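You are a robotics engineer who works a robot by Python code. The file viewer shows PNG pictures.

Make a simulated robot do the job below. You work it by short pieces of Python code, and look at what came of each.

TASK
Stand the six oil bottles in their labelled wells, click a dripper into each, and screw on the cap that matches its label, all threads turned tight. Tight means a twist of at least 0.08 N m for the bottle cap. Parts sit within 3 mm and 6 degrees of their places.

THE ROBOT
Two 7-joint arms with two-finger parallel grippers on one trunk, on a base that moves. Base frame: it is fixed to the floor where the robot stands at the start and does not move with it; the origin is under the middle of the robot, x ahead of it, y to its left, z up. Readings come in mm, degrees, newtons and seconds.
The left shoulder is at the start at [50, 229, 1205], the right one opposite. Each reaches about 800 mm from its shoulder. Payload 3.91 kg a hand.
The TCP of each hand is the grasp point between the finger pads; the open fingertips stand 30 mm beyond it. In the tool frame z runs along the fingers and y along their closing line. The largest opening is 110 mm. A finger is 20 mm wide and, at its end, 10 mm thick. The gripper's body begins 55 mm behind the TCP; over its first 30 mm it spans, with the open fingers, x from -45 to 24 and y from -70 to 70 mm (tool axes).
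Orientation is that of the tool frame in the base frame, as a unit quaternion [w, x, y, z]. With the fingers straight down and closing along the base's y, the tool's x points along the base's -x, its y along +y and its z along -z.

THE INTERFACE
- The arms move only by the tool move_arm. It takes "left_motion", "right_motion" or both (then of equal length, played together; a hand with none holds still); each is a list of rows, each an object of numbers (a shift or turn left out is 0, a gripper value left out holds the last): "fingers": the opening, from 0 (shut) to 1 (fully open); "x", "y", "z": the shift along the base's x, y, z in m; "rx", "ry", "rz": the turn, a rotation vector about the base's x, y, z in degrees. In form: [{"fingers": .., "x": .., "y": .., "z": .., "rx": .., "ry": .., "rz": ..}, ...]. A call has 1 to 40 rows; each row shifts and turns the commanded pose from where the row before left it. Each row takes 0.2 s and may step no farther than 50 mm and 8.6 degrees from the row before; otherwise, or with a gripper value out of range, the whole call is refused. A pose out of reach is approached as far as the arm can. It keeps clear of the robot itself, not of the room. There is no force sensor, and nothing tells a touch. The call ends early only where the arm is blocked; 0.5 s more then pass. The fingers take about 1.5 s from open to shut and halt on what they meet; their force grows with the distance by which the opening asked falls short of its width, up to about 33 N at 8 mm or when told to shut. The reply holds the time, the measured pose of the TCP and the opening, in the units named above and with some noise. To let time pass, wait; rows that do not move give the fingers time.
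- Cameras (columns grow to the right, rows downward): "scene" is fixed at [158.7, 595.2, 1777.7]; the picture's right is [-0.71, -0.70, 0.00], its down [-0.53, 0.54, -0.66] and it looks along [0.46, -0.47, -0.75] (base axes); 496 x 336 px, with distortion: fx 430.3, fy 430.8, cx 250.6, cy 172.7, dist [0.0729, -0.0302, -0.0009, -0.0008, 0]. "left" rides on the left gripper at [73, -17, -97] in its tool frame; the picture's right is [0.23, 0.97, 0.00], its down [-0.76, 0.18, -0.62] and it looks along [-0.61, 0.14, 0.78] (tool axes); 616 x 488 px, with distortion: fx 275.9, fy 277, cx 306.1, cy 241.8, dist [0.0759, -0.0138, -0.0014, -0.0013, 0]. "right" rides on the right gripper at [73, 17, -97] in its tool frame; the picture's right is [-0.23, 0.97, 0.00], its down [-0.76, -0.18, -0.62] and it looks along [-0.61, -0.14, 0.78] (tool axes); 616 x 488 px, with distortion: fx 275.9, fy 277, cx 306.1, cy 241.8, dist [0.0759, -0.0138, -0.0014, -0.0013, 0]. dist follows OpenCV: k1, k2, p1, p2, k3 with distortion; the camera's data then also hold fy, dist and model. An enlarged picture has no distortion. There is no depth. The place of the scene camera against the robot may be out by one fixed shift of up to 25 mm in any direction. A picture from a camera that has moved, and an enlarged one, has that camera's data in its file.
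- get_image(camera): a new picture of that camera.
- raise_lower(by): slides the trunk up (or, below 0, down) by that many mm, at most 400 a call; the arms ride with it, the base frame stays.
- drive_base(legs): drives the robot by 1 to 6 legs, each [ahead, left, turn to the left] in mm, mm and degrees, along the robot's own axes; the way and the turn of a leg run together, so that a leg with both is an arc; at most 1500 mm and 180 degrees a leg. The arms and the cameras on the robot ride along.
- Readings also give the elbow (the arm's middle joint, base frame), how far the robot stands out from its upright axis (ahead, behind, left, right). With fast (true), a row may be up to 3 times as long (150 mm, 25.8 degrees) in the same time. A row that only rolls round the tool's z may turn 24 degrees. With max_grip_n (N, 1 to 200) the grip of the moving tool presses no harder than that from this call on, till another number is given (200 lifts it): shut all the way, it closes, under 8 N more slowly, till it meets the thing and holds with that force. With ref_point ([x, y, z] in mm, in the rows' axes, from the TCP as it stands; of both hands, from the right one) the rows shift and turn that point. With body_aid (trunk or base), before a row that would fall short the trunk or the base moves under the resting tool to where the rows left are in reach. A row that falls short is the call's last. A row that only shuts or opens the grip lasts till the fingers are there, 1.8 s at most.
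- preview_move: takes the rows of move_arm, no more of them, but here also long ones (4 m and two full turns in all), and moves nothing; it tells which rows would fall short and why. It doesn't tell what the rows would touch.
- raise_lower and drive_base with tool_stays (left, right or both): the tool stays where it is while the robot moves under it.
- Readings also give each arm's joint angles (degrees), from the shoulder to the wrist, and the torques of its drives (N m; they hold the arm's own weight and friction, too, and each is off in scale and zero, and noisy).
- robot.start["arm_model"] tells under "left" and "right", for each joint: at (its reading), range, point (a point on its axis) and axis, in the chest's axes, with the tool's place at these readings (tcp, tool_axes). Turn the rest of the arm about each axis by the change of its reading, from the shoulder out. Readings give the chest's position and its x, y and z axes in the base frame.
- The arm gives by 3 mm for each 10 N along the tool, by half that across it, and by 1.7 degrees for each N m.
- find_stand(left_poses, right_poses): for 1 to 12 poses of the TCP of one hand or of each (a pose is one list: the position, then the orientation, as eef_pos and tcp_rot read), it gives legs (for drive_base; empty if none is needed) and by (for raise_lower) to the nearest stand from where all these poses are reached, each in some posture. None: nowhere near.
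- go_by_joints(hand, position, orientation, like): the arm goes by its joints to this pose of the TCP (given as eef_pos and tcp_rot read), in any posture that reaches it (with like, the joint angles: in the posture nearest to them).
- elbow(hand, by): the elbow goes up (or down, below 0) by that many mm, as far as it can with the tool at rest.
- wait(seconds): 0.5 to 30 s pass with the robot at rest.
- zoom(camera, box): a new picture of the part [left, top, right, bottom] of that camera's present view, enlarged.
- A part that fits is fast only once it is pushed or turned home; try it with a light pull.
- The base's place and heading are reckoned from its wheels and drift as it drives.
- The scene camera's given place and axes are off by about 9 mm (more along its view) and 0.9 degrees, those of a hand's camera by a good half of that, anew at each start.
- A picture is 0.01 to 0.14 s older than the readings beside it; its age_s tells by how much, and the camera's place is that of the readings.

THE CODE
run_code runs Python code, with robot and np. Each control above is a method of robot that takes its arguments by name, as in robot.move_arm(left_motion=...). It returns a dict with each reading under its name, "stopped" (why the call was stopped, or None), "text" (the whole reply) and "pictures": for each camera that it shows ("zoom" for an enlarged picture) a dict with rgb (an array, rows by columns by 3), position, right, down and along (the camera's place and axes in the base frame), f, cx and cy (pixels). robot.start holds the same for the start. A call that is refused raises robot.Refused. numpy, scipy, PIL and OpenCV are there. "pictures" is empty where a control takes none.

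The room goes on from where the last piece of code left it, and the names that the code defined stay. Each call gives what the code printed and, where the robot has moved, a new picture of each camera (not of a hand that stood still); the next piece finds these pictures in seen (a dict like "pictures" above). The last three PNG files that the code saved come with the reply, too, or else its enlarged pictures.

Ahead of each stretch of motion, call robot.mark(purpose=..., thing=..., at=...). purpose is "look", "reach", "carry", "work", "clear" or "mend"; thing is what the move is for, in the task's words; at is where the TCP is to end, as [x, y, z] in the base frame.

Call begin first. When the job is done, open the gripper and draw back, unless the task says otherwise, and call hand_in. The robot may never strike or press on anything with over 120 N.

Request:
begin()

```text
The code runs in /workdir/runs/start0.
time_s: 0.0
left_eef_pos: [343.4, 235.0, 1246.5]
left_tcp_rot: [0.0, 0.0, 1.0, 0.0]
left_opening: 110.0
left_joint angles: [-13.1, 136.3, 40.2, 112.1, -41.4, 88.7, -136.1]
left_joint torques: [7.14, 4.02, 3.99, -4.11, 0.02, 0.03, 0.02]
left_elbow: [115.2, 432.8, 1428.5]
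right_eef_pos: [284.2, -44.0, 1256.7]
right_tcp_rot: [0.001, 0.0, 1.0, 0.001]
right_opening: 110.0
right_joint angles: [111.0, 19.3, -62.6, 109.6, -57.2, 112.9, -77.9]
right_joint torques: [9.85, 0.59, 6.33, -1.97, -0.02, -0.03, 0.02]
right_elbow: [324.3, -315.5, 1320.3]
trunk travel left (down, up): [-425.0, 78.0]
robot x, y, heading: [3.6, 1.8, 0.1]
stands out: [392.0, 295.0, 508.0, 379.0]
chest position: [-0.0, 1.0, 1205.1]
chest axes: [[1.0, 0.0, 0.0], [0.0, 1.0, 0.0], [0.0, 0.0, 1.0]]
at 0 s; pictures: scene, right, left
```

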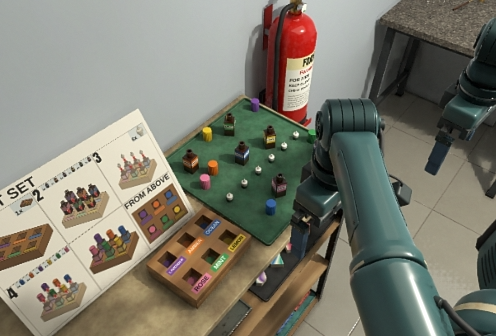

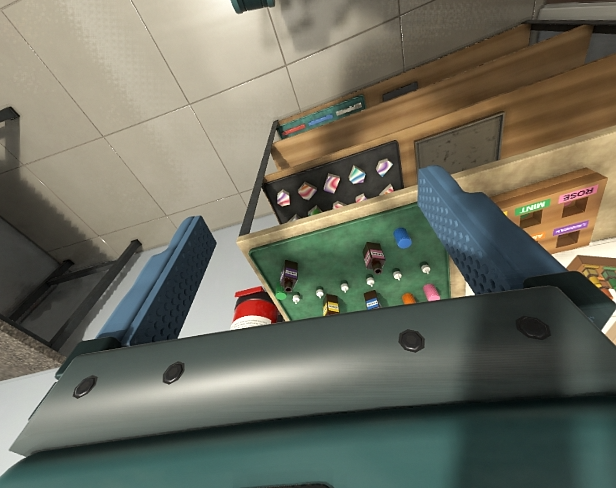

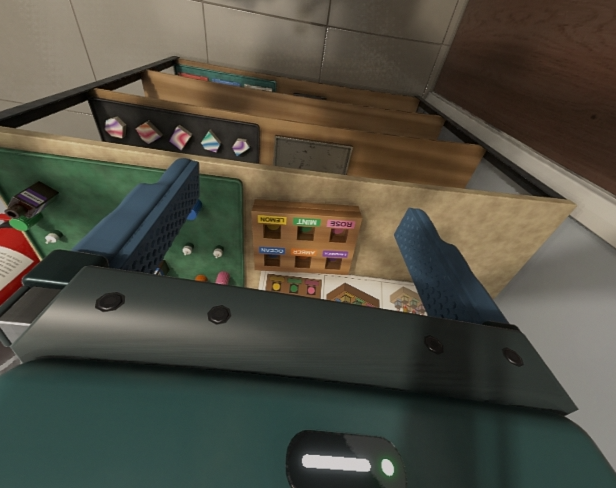

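```python
import numpy as np, cv2, json
from PIL import Image
print(robot.start.keys())
print(robot.start['text'])
print(robot.start['arm_model'])
for k,v in robot.start['pictures'].items():
    print(k,{a:(b if a!='rgb' else b.shape) for a,b in v.items()})
def sv(p,name,scale=1):
    im=Image.fromarray(p['rgb'] if isinstance(p,dict) else p)
    if scale!=1: im=im.resize((int(im.width*scale),int(im.height*scale)),Image.LANCZOS)
    im.save(name)
z1=robot.zoom(camera='scene',box=[160,80,330,250])
print(z1['text'])
p=z1['pictures']['zoom'];print({a:(b if a!='rgb' else b.shape) for a,b in p.items()})
sv(p,'z1.png')
z2=robot.zoom(camera='scene',box=[0,100,200,336]);sv(z2['pictures']['zoom'],'z2.png')
z3=robot.zoom(camera='scene',box=[135,195,265,315]);sv(z3['pictures']['zoom'],'z3.png')
```

```text
dict_keys(['stopped', 'text', 'time_s', 'left_eef_pos', 'left_tcp_rot', 'left_opening', 'left_joint angles', 'left_joint torques', 'left_elbow', 'right_eef_pos', 'right_tcp_rot', 'right_opening', 'right_joint angles', 'right_joint torques', 'right_elbow', 'trunk travel left (down, up)', 'robot x, y, heading', 'stands out', 'chest position', 'chest axes', 'pictures', 'arm_model'])
time_s: 0.0
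left_eef_pos: [343.4, 235.0, 1246.5]
left_tcp_rot: [0.0, 0.0, 1.0, 0.0]
left_opening: 110.0
left_joint angles: [-13.1, 136.3, 40.2, 112.1, -41.4, 88.7, -136.1]
left_joint torques: [7.14, 4.02, 3.99, -4.11, 0.02, 0.03, 0.02]
left_elbow: [115.2, 432.8, 1428.5]
right_eef_pos: [284.2, -44.0, 1256.7]
right_tcp_rot: [0.001, 0.0, 1.0, 0.001]
right_opening: 110.0
right_joint angles: [111.0, 19.3, -62.6, 109.6, -57.2, 112.9, -77.9]
right_joint torques: [9.85, 0.59, 6.33, -1.97, -0.02, -0.03, 0.02]
right_elbow: [324.3, -315.5, 1320.3]
trunk travel left (down, up): [-425.0, 78.0]
robot x, y, heading: [3.6, 1.8, 0.1]
stands out: [392.0, 295.0, 508.0, 379.0]
chest position: [-0.0, 1.0, 1205.1]
chest axes: [[1.0, 0.0, 0.0], [0.0, 1.0, 0.0], [0.0, 0.0, 1.0]]
{'left': {'at': [-13.13, 136.26, 40.23, 112.13, -41.36, 88.67, -136.15], 'range': [[-66.0, 170.0], [-23.0, 147.0], [-147.0, 147.0], [2.0, 144.0], [-164.0, 164.0], [-115.0, 115.0], [-172.0, 172.0]], 'point': [[50.0, 164.6, 0.0], [50.0, 229.0, 0.0], [65.3, 293.3, 65.4], [117.8, 434.0, 223.3], [196.4, 376.8, 236.1], [343.4, 235.5, 231.5], [343.4, 235.5, 176.5]], 'axis': [[0.0, -1.0, 0.0], [0.9739, 0.0, -0.2271], [-0.1641, -0.6914, -0.7036], [0.5091, 0.5515, -0.6608], [-0.7208, 0.6927, 0.0228], [0.6929, 0.721, -0.0002], [-0.0001, 0.0004, 1.0]], 'slides': [False, False, False, False, False, False, False], 'tcp': [343.4, 235.4, 41.5], 'tool_axes': [[-1.0, 0.0002, -0.0001], [0.0002, 1.0, -0.0004], [0.0001, -0.0004, -1.0]]}, 'right': {'at': [111.03, 19.3, -62.57, 109.62, -57.2, 112.94, -77.89], 'range': [[-66.0, 170.0], [-23.0, 147.0], [-147.0, 147.0], [2.0, 144.0], [-164.0, 164.0], [-115.0, 115.0], [-172.0, 172.0]], 'point': [[50.0, -164.6, 0.0], [50.0, -229.0, 0.0], [131.9, -259.7, 31.5], [325.3, -314.7, 115.7], [324.0, -228.9, 163.1], [284.5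, -45.3, 242.8], [284.5, -45.3, 187.8]], 'axis': [[0.0, -1.0, 0.0], [0.3588, 0.0, -0.9334], [0.881, -0.3305, 0.3386], [-0.4606, -0.4347, 0.7739], [-0.1936, 0.9001, 0.3904], [-0.9776, -0.2103, 0.0001], [-0.0002, 0.0006, -1.0]], 'slides': [False, False, False, False, False, False, False], 'tcp': [284.5, -45.2, 52.8], 'tool_axes': [[-1.0, -0.0005, 0.0002], [-0.0005, 1.0, 0.0006], [-0.0002, 0.0006, -1.0]]}}
scene {'position': array([ 158.7,  595.2, 1777.7]), 'right': array([-0.7119, -0.7023,  0.    ]), 'down': array([-0.5293,  0.5366, -0.6573]), 'along': array([ 0.4616, -0.4679, -0.7537]), 'f': 430.3, 'cx': 250.6, 'cy': 172.7, 'fy': 430.8, 'dist': array([ 0.0729, -0.0302, -0.0009, -0.0008,  0.    ]), 'model': 'radial', 'age_s': 0.057, 'rgb': (336, 496, 3)}
right {'position': array([ 210.2,  -27.2, 1355.6]), 'right': array([0.2266, 0.9739, 0.0011]), 'down': array([ 0.7622, -0.178 ,  0.6224]), 'along': array([ 0.6064, -0.1401, -0.7827]), 'f': 275.9, 'cx': 306.1, 'cy': 241.8, 'fy': 277.0, 'dist': array([ 0.0759, -0.0138, -0.0014, -0.0013,  0.    ]), 'model': 'radial', 'age_s': 0.028, 'rgb': (488, 616, 3)}
left {'position': array([ 270.6,  218.1, 1343.6]), 'right': array([-2.262e-01,  9.741e-01,  1.000e-04]), 'down': array([0.7613, 0.1768, 0.6239]), 'along': array([ 0.6077,  0.1412, -0.7815]), 'f': 275.9, 'cx': 306.1, 'cy': 241.8, 'fy': 277.0, 'dist': array([ 0.0759, -0.0138, -0.0014, -0.0013,  0.    ]), 'model': 'radial', 'age_s': 0.046, 'rgb': (488, 616, 3)}
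1.95 times; it has an f, cx and cy of its own
{'position': array([ 158.7,  595.2, 1777.7]), 'right': array([-0.7119, -0.7023,  0.    ]), 'down': array([-0.5293,  0.5366, -0.6573]), 'along': array([ 0.4616, -0.4679, -0.7537]), 'f': 840.4, 'cx': 258.6, 'cy': 179.9, 'age_s': 0.057, 'rgb': (331, 496, 3)}
at 0 s; pictures: z1.png, z2.png, z3.png
```

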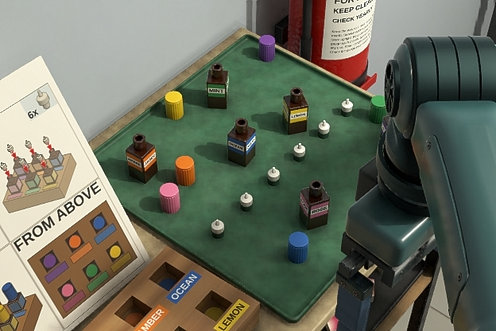

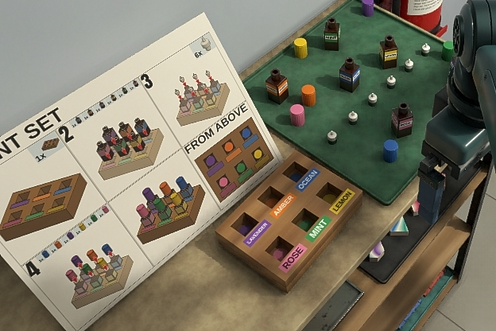

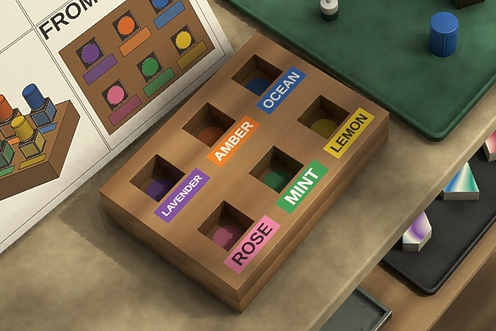

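```python
def zm(cam,box,name,scale=2):
    z=robot.zoom(camera=cam,box=box); p=z['pictures']['zoom']; sv(p,name,scale); print(name,z['text'],p['rgb'].shape); return p
a=zm('scene',[0,150,120,270],'z1.png')
b=zm('scene',[100,110,200,260],'z2.png')
c=zm('scene',[0,220,150,336],'z3.png')
```

```text
z1.png 2.78 times; it has an f, cx and cy of its own (331, 496, 3)
z2.png 2.21 times; it has an f, cx and cy of its own (331, 496, 3)
z3.png 2.88 times; it has an f, cx and cy of its own (331, 496, 3)
at 0 s; pictures: z1.png, z2.png, z3.png
```

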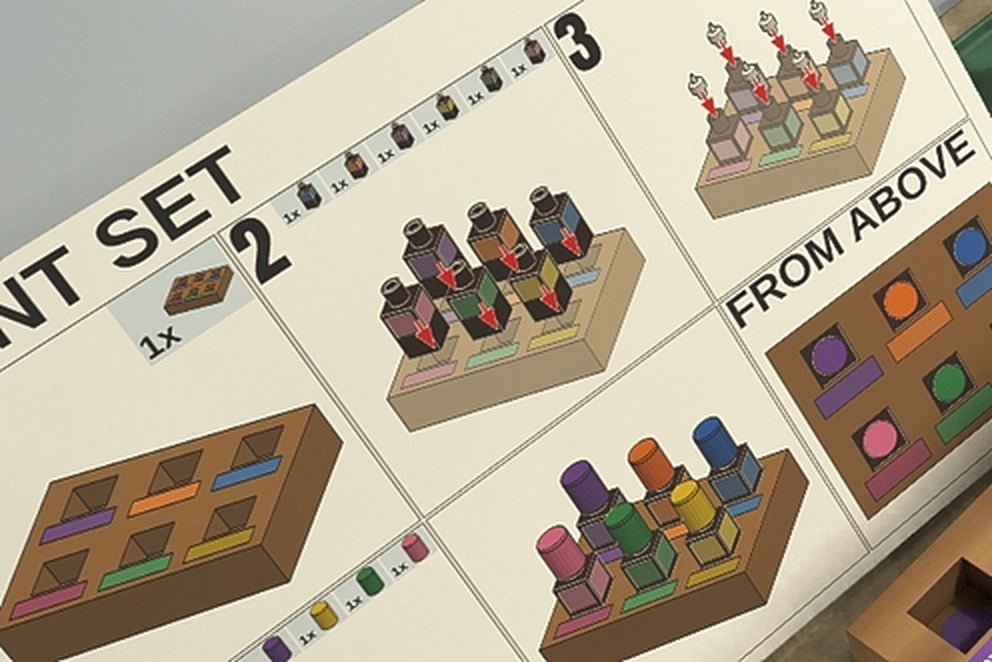

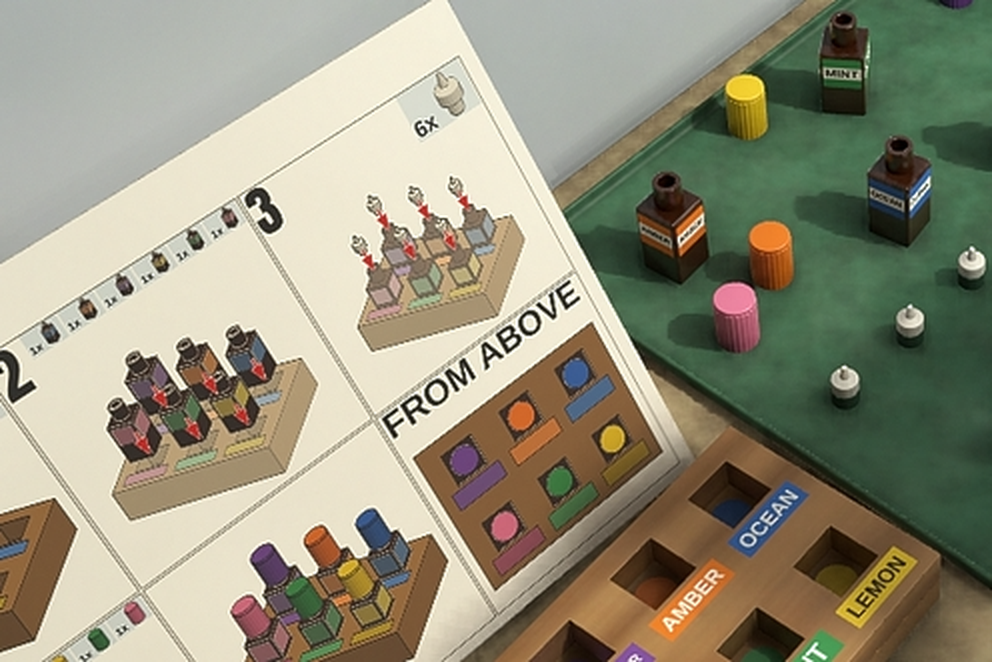

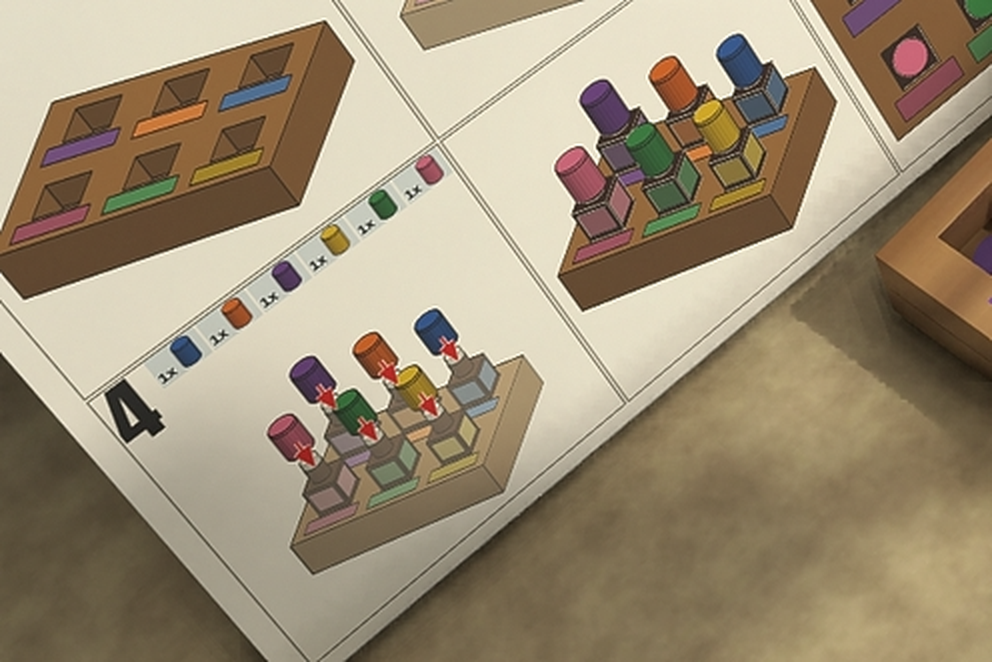

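```python
a=zm('scene',[175,135,265,205],'z1.png')
b=zm('scene',[240,120,330,190],'z2.png')
c=zm('scene',[220,160,305,225],'z3.png')
```

```text
z1.png 4.73 times; it has an f, cx and cy of its own (331, 496, 3)
z2.png 4.73 times; it has an f, cx and cy of its own (331, 496, 3)
z3.png 5.10 times; it has an f, cx and cy of its own (331, 496, 3)
at 0 s; pictures: z1.png, z2.png, z3.png
```

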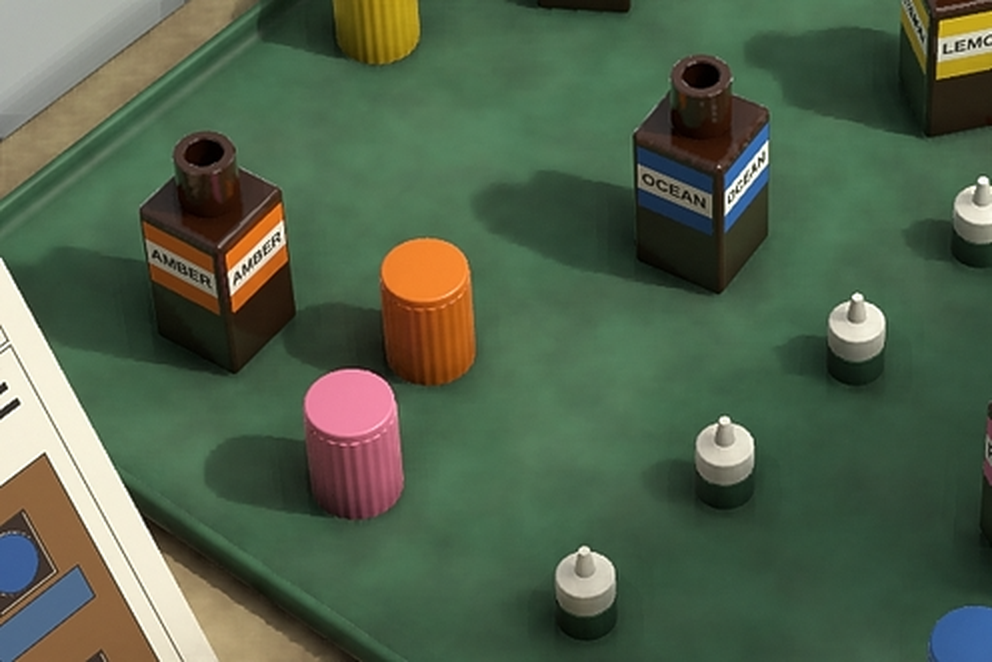

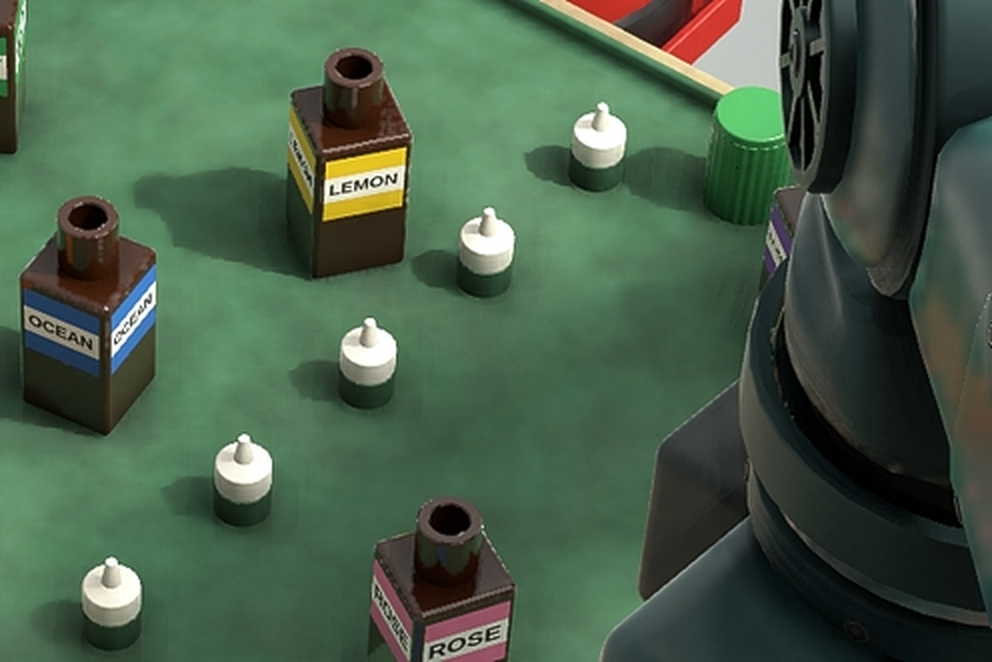

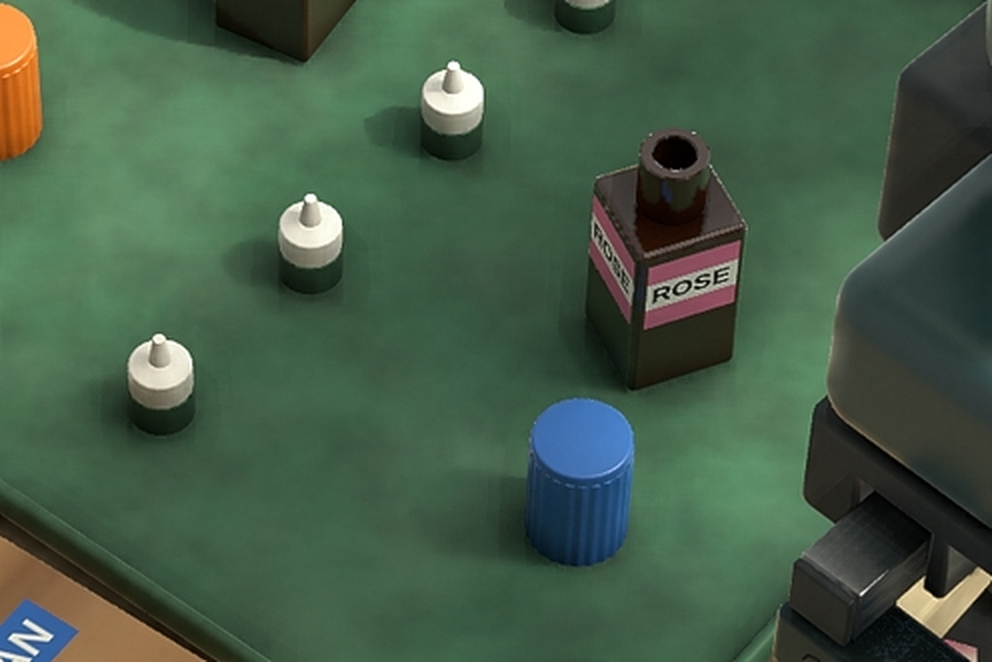

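```python
a=zm('right',[255,215,455,325],'z1.png')
b=zm('left',[235,185,375,305],'z2.png')
c=zm('left',[0,160,120,280],'z3.png')
```

```text
z1.png 3.13 times; it has an f, cx and cy of its own (488, 616, 3)
z2.png 4.09 times; it has an f, cx and cy of its own (488, 616, 3)
z3.png 4.23 times; it has an f, cx and cy of its own (488, 616, 3)
at 0 s; pictures: z1.png, z2.png, z3.png
```

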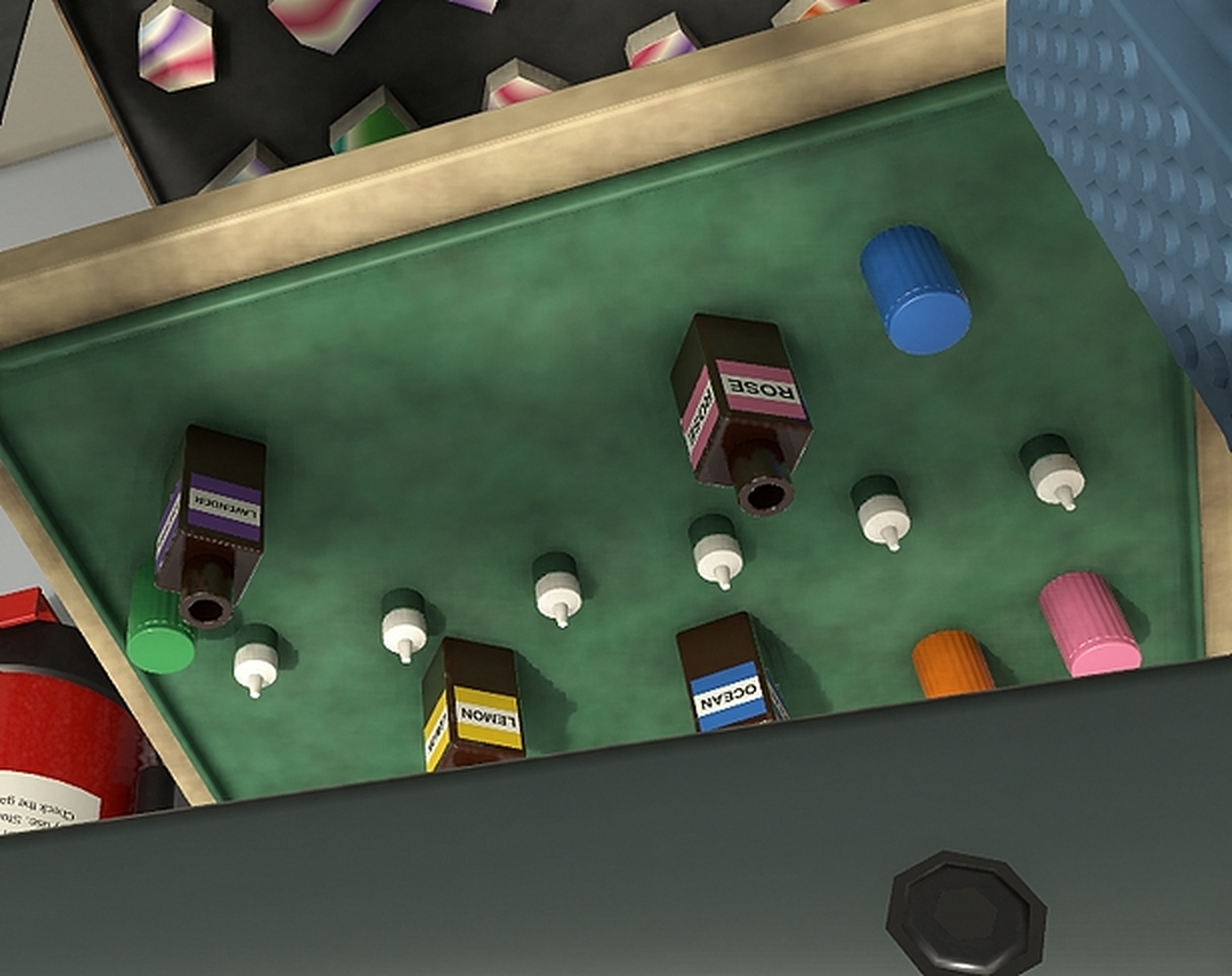

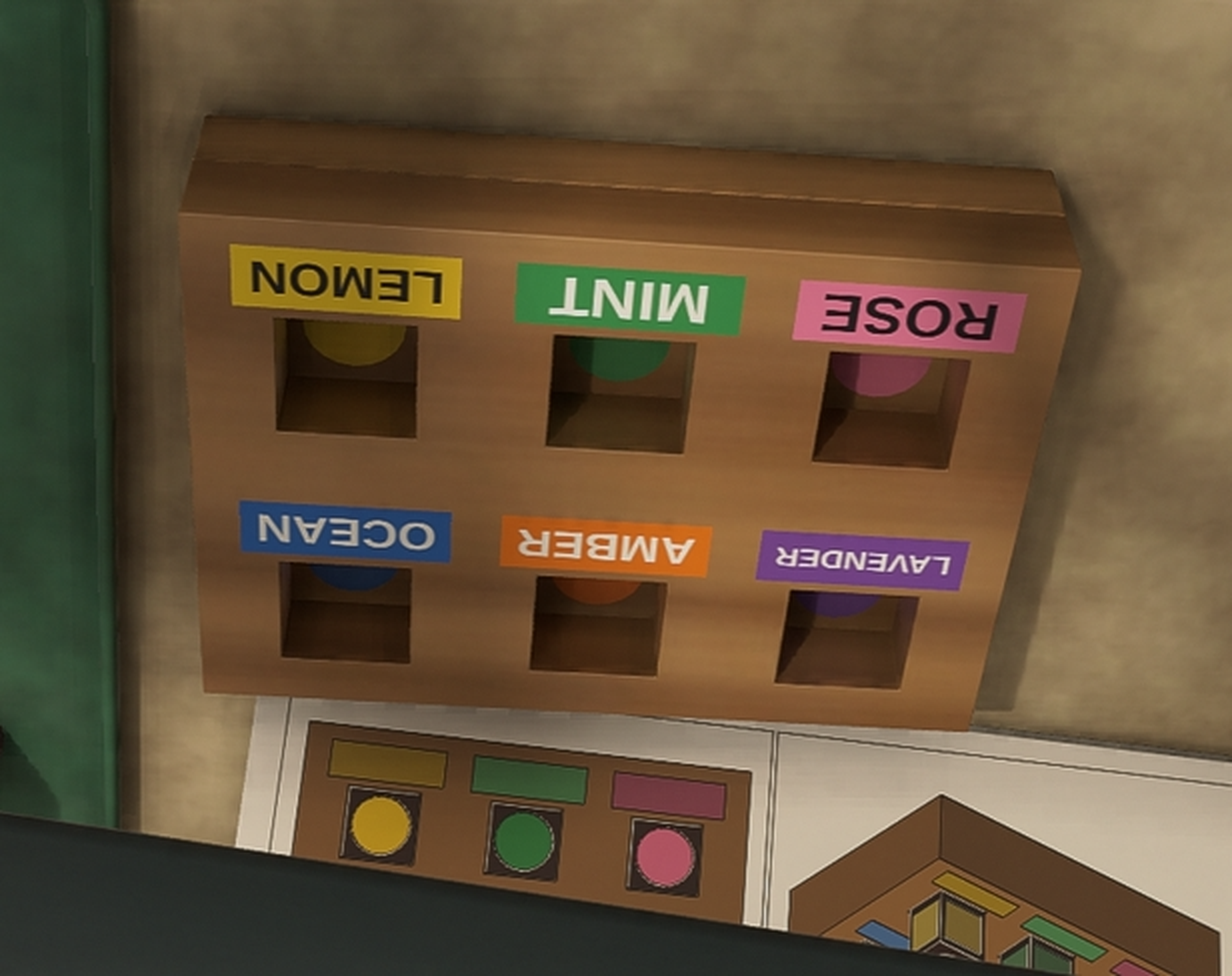

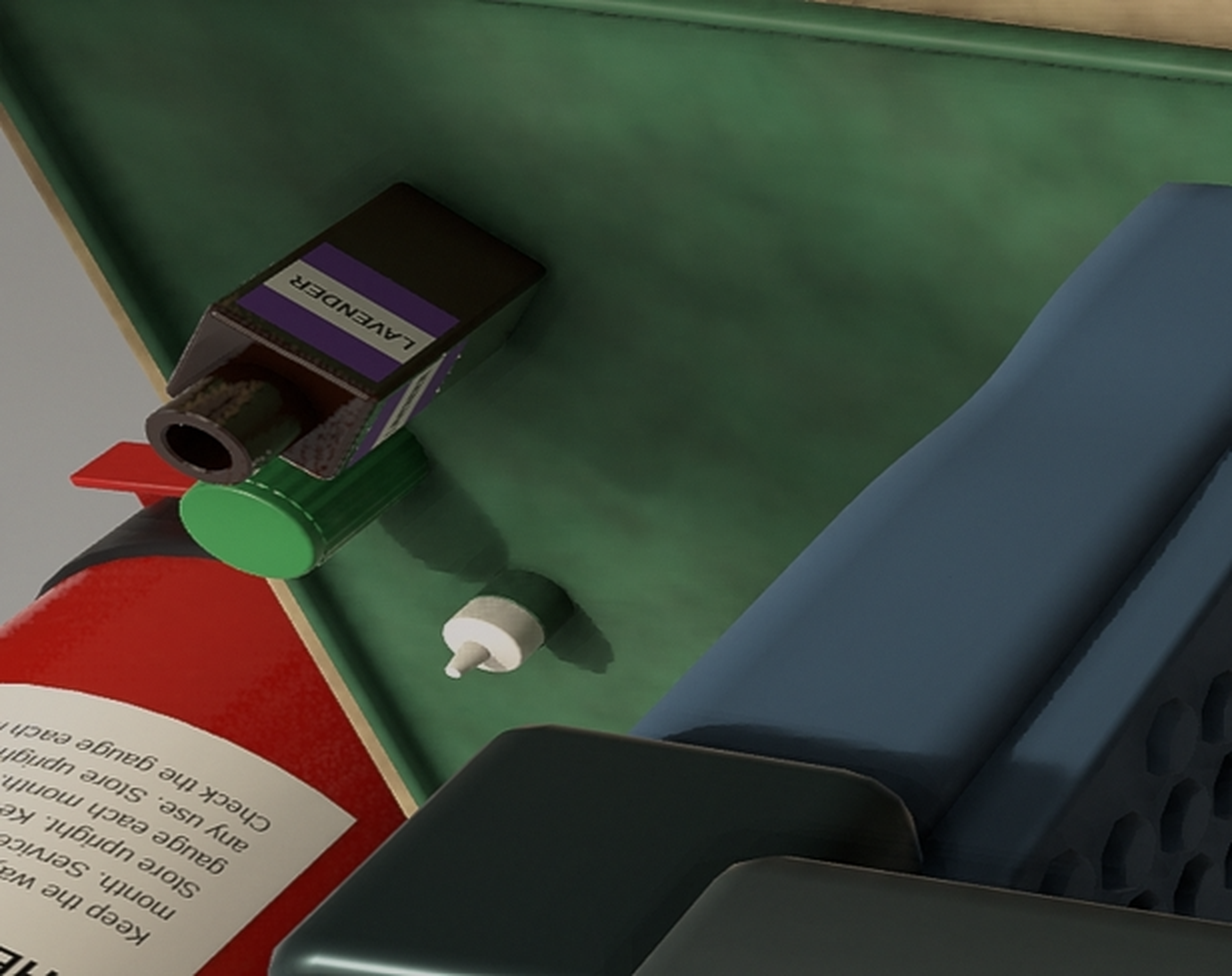

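```python
from scipy.spatial.transform import Rotation as Rot
from scipy.optimize import least_squares
np.set_printoptions(precision=2,suppress=True,linewidth=160)
def camR(p): return np.array([p['right'],p['down'],p['along']]).T
def norm_xy(p,uv):
    uv=np.array(uv,float).reshape(-1,2)
    fy=p.get('fy',p['f'])
    K=np.array([[p['f'],0,p['cx']],[0,fy,p['cy']],[0,0,1.]])
    d=p.get('dist',None)
    if d is None: d=np.zeros(5)
    return cv2.undistortPointsIter(uv.reshape(-1,1,2),K,np.array(d,float),None,None,(3,50,1e-9)).reshape(-1,2)
def ray(p,uv):
    n=norm_xy(p,uv)[0]; d=camR(p)@np.array([n[0],n[1],1.]); return np.array(p['position'],float),d/np.linalg.norm(d)
def onz(p,uv,z):
    o,d=ray(p,uv); return o+d*(z-o[2])/d[2]
def tri(obs):
    A=np.zeros((3,3));b=np.zeros(3);rs=[]
    for p,uv in obs:
        o,d=ray(p,uv);M=np.eye(3)-np.outer(d,d);A+=M;b+=M@o;rs.append((o,M))
    X=np.linalg.solve(A,b); return X,[round(float(np.linalg.norm(M@(X-o))),1) for o,M in rs]
def proj(p,X):
    X=np.array(X,float).reshape(-1,3); c=(X-p['position'])@camR(p)
    fy=p.get('fy',p['f'])
    K=np.array([[p['f'],0,p['cx']],[0,fy,p['cy']],[0,0,1.]])
    d=p.get('dist',None)
    if d is None: d=np.zeros(5)
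    return cv2.projectPoints(c,np.zeros(3),np.zeros(3),K,np.array(d,float))[0].reshape(-1,2)
def Z(cam,box): return robot.zoom(camera=cam,box=box)['pictures']['zoom']
s1=Z('scene',[175,135,265,205]); s2=Z('scene',[240,120,330,190]); s3=Z('scene',[220,160,305,225]); s4=Z('scene',[135,195,265,315]); s5=Z('scene',[195,90,285,150])
r1=Z('right',[255,215,455,325]); l1=Z('left',[235,185,375,305]); l2=Z('left',[0,160,120,280]); l3=Z('left',[150,190,270,300])
h=lambda u,v:(u/2-0.25,v/2-0.25)
print('drip1',tri([(s3,h(160,337)),(r1,h(1069,506))]))
print('drip2',tri([(s3,h(310,197)),(r1,h(894,547))]))
print('drip3',tri([(s3,h(453,64)),(r1,h(725,585))]))
print('drip4',tri([(s2,h(369,321)),(r1,h(562,624))]))
print('drip5',tri([(s2,h(489,211)),(r1,h(405,659))]))
print('drip6',tri([(s2,h(602,106)),(r1,h(256,694)),(l2,h(453,672))]))
print('rose',tri([(s3,h(675,153)),(r1,h(766,495))]))
print('lav',tri([(l2,h(197,443)),(r1,h(206,609))]))
print('blue',tri([(s3,h(582,438)),(r1,h(929,322))]))
print('green',tri([(s2,h(755,114)),(r1,h(162,650)),(l2,h(250,528))]))
print('rose foot',tri([(s3,h(632,390)),(r1,h(779,320))]))
print('rack c',tri([(s4,(389,110)),(l1,h(180,211))]),tri([(s4,(239,287)),(l1,h(1081,269))]),tri([(s4,(99,191)),(l1,h(970,729))]),tri([(s4,(255,32)),(l1,h(204,692))]))
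sv(s4,'z1.png',2);sv(s5,'z2.png',2);sv(l3,'z3.png',2)
```

```text
drip1 (array([688.59, 138.4 , 912.31]), [9.4, 9.4])
drip2 (array([695.46,  77.73, 911.69]), [10.2, 10.2])
drip3 (array([702.04,  16.7 , 910.91]), [10.7, 10.7])
drip4 (array([708.84, -44.36, 910.41]), [11.9, 11.9])
drip5 (array([ 714.81, -105.4 ,  909.97]), [12.6, 12.6])
drip6 (array([ 711.56, -164.89,  920.22]), [17.3, 10.9, 9.5])
rose (array([614.86,  28.6 , 953.8 ]), [9.9, 9.9])
lav (array([ 608.66, -156.59,  976.92]), [4.1, 4.1])
blue (array([589.02,  89.68, 915.45]), [8.8, 8.8])
green (array([ 671.6 , -189.86,  926.42]), [17.3, 11.3, 9.3])
rose foot (array([608.06,  48.03, 879.34]), [8.9, 8.9])
rack c (array([564.82, 183.45, 893.96]), [5.3, 5.3]) (array([526.93, 387.41, 906.57]), [3.4, 3.4]) (array([674.12, 411.55, 905.62]), [5.5, 5.5]) (array([710.41, 209.11, 899.99]), [8.1, 8.1])
at 0 s; pictures: z1.png, z2.png, z3.png
```

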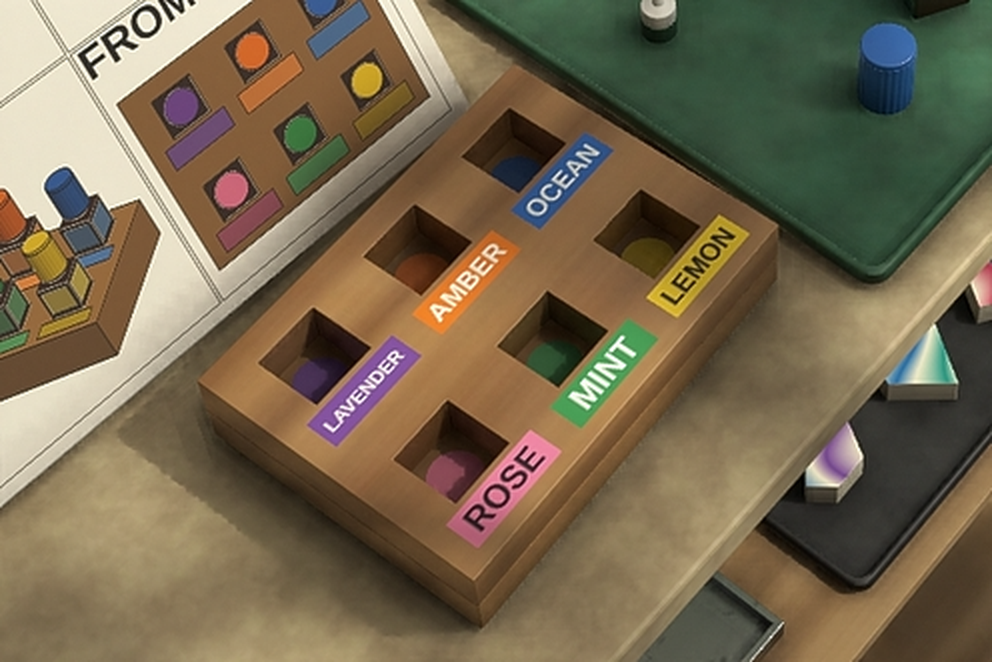

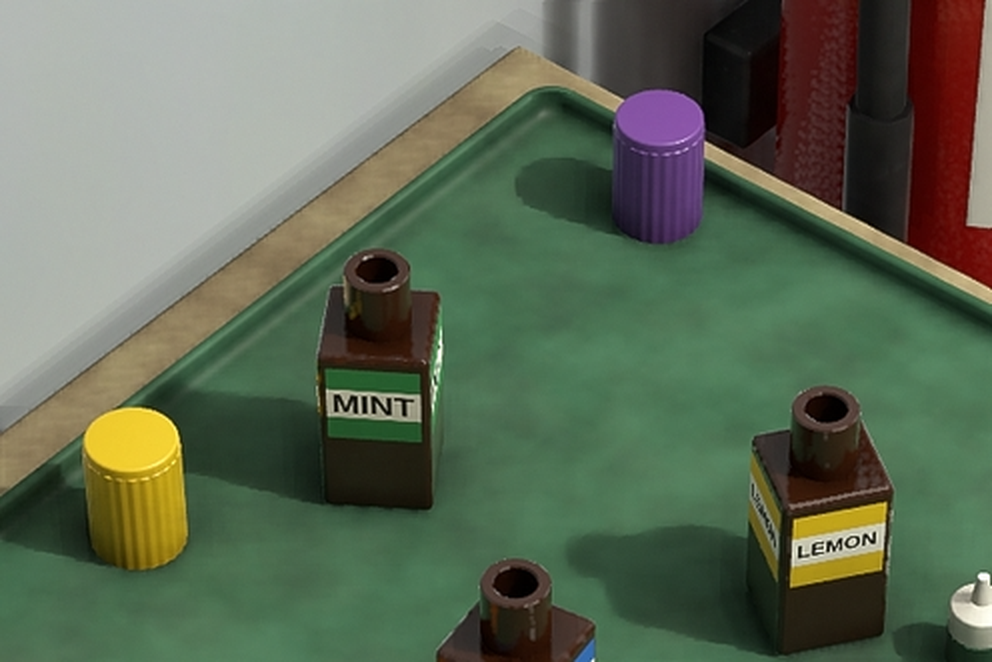

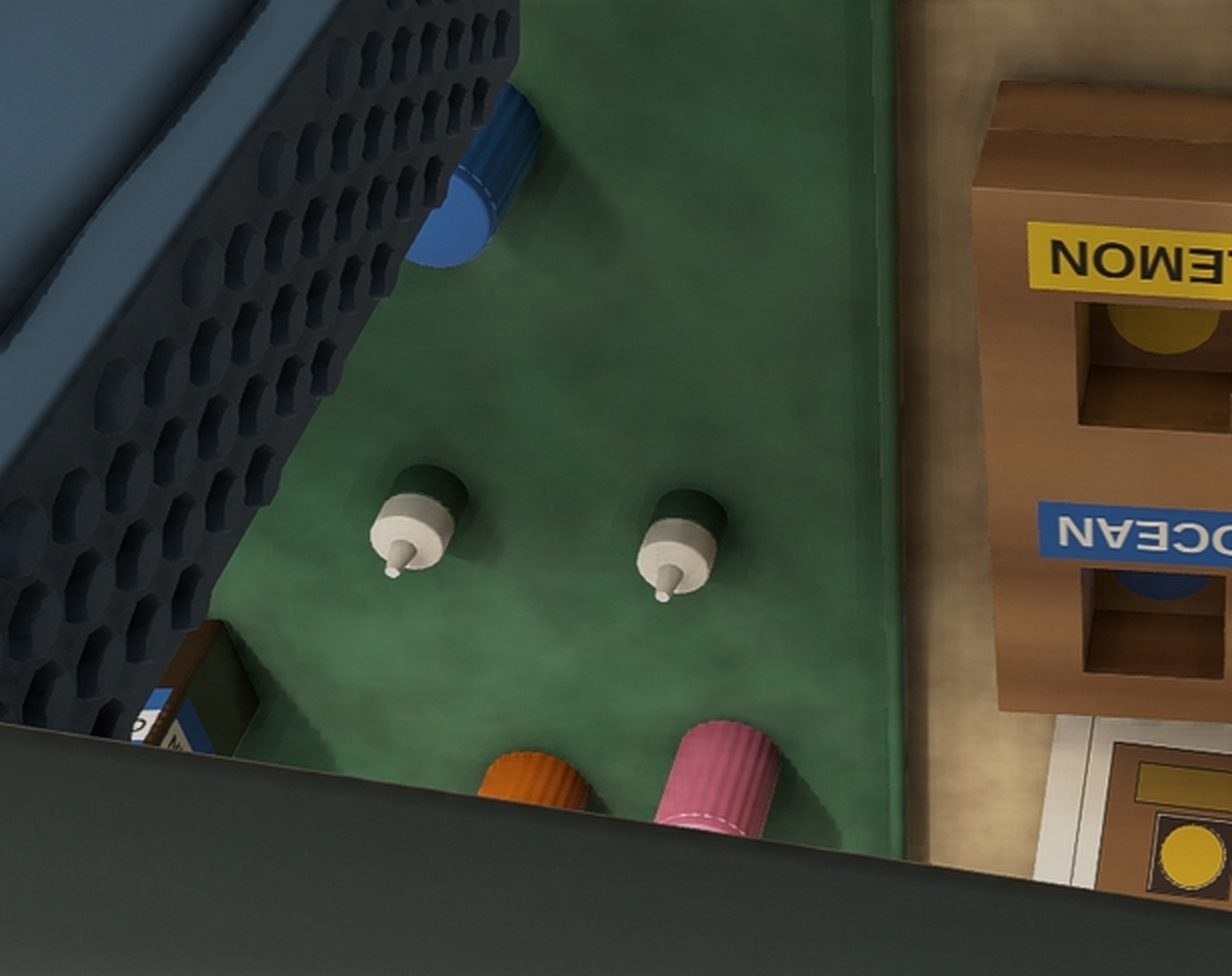

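```python
r2=Z('right',[480,160,616,270]); r3=Z('right',[220,110,420,270]); l4=Z('left',[80,90,280,200])
sv(r2,'z1.png',2);sv(r3,'z2.png',2);sv(l4,'z3.png',2)
for i in range(3):
    w=robot.get_image(camera='left'); print(w['text']); print(w['pictures']['left']['position'],w['pictures']['left']['along'])
```

```text
taken
[ 270.6  218.1 1343.6] [ 0.61  0.14 -0.78]
taken
[ 270.6  218.1 1343.6] [ 0.61  0.14 -0.78]
taken
[ 270.6  218.1 1343.6] [ 0.61  0.14 -0.78]
at 0 s; pictures: z1.png, z2.png, z3.png
```

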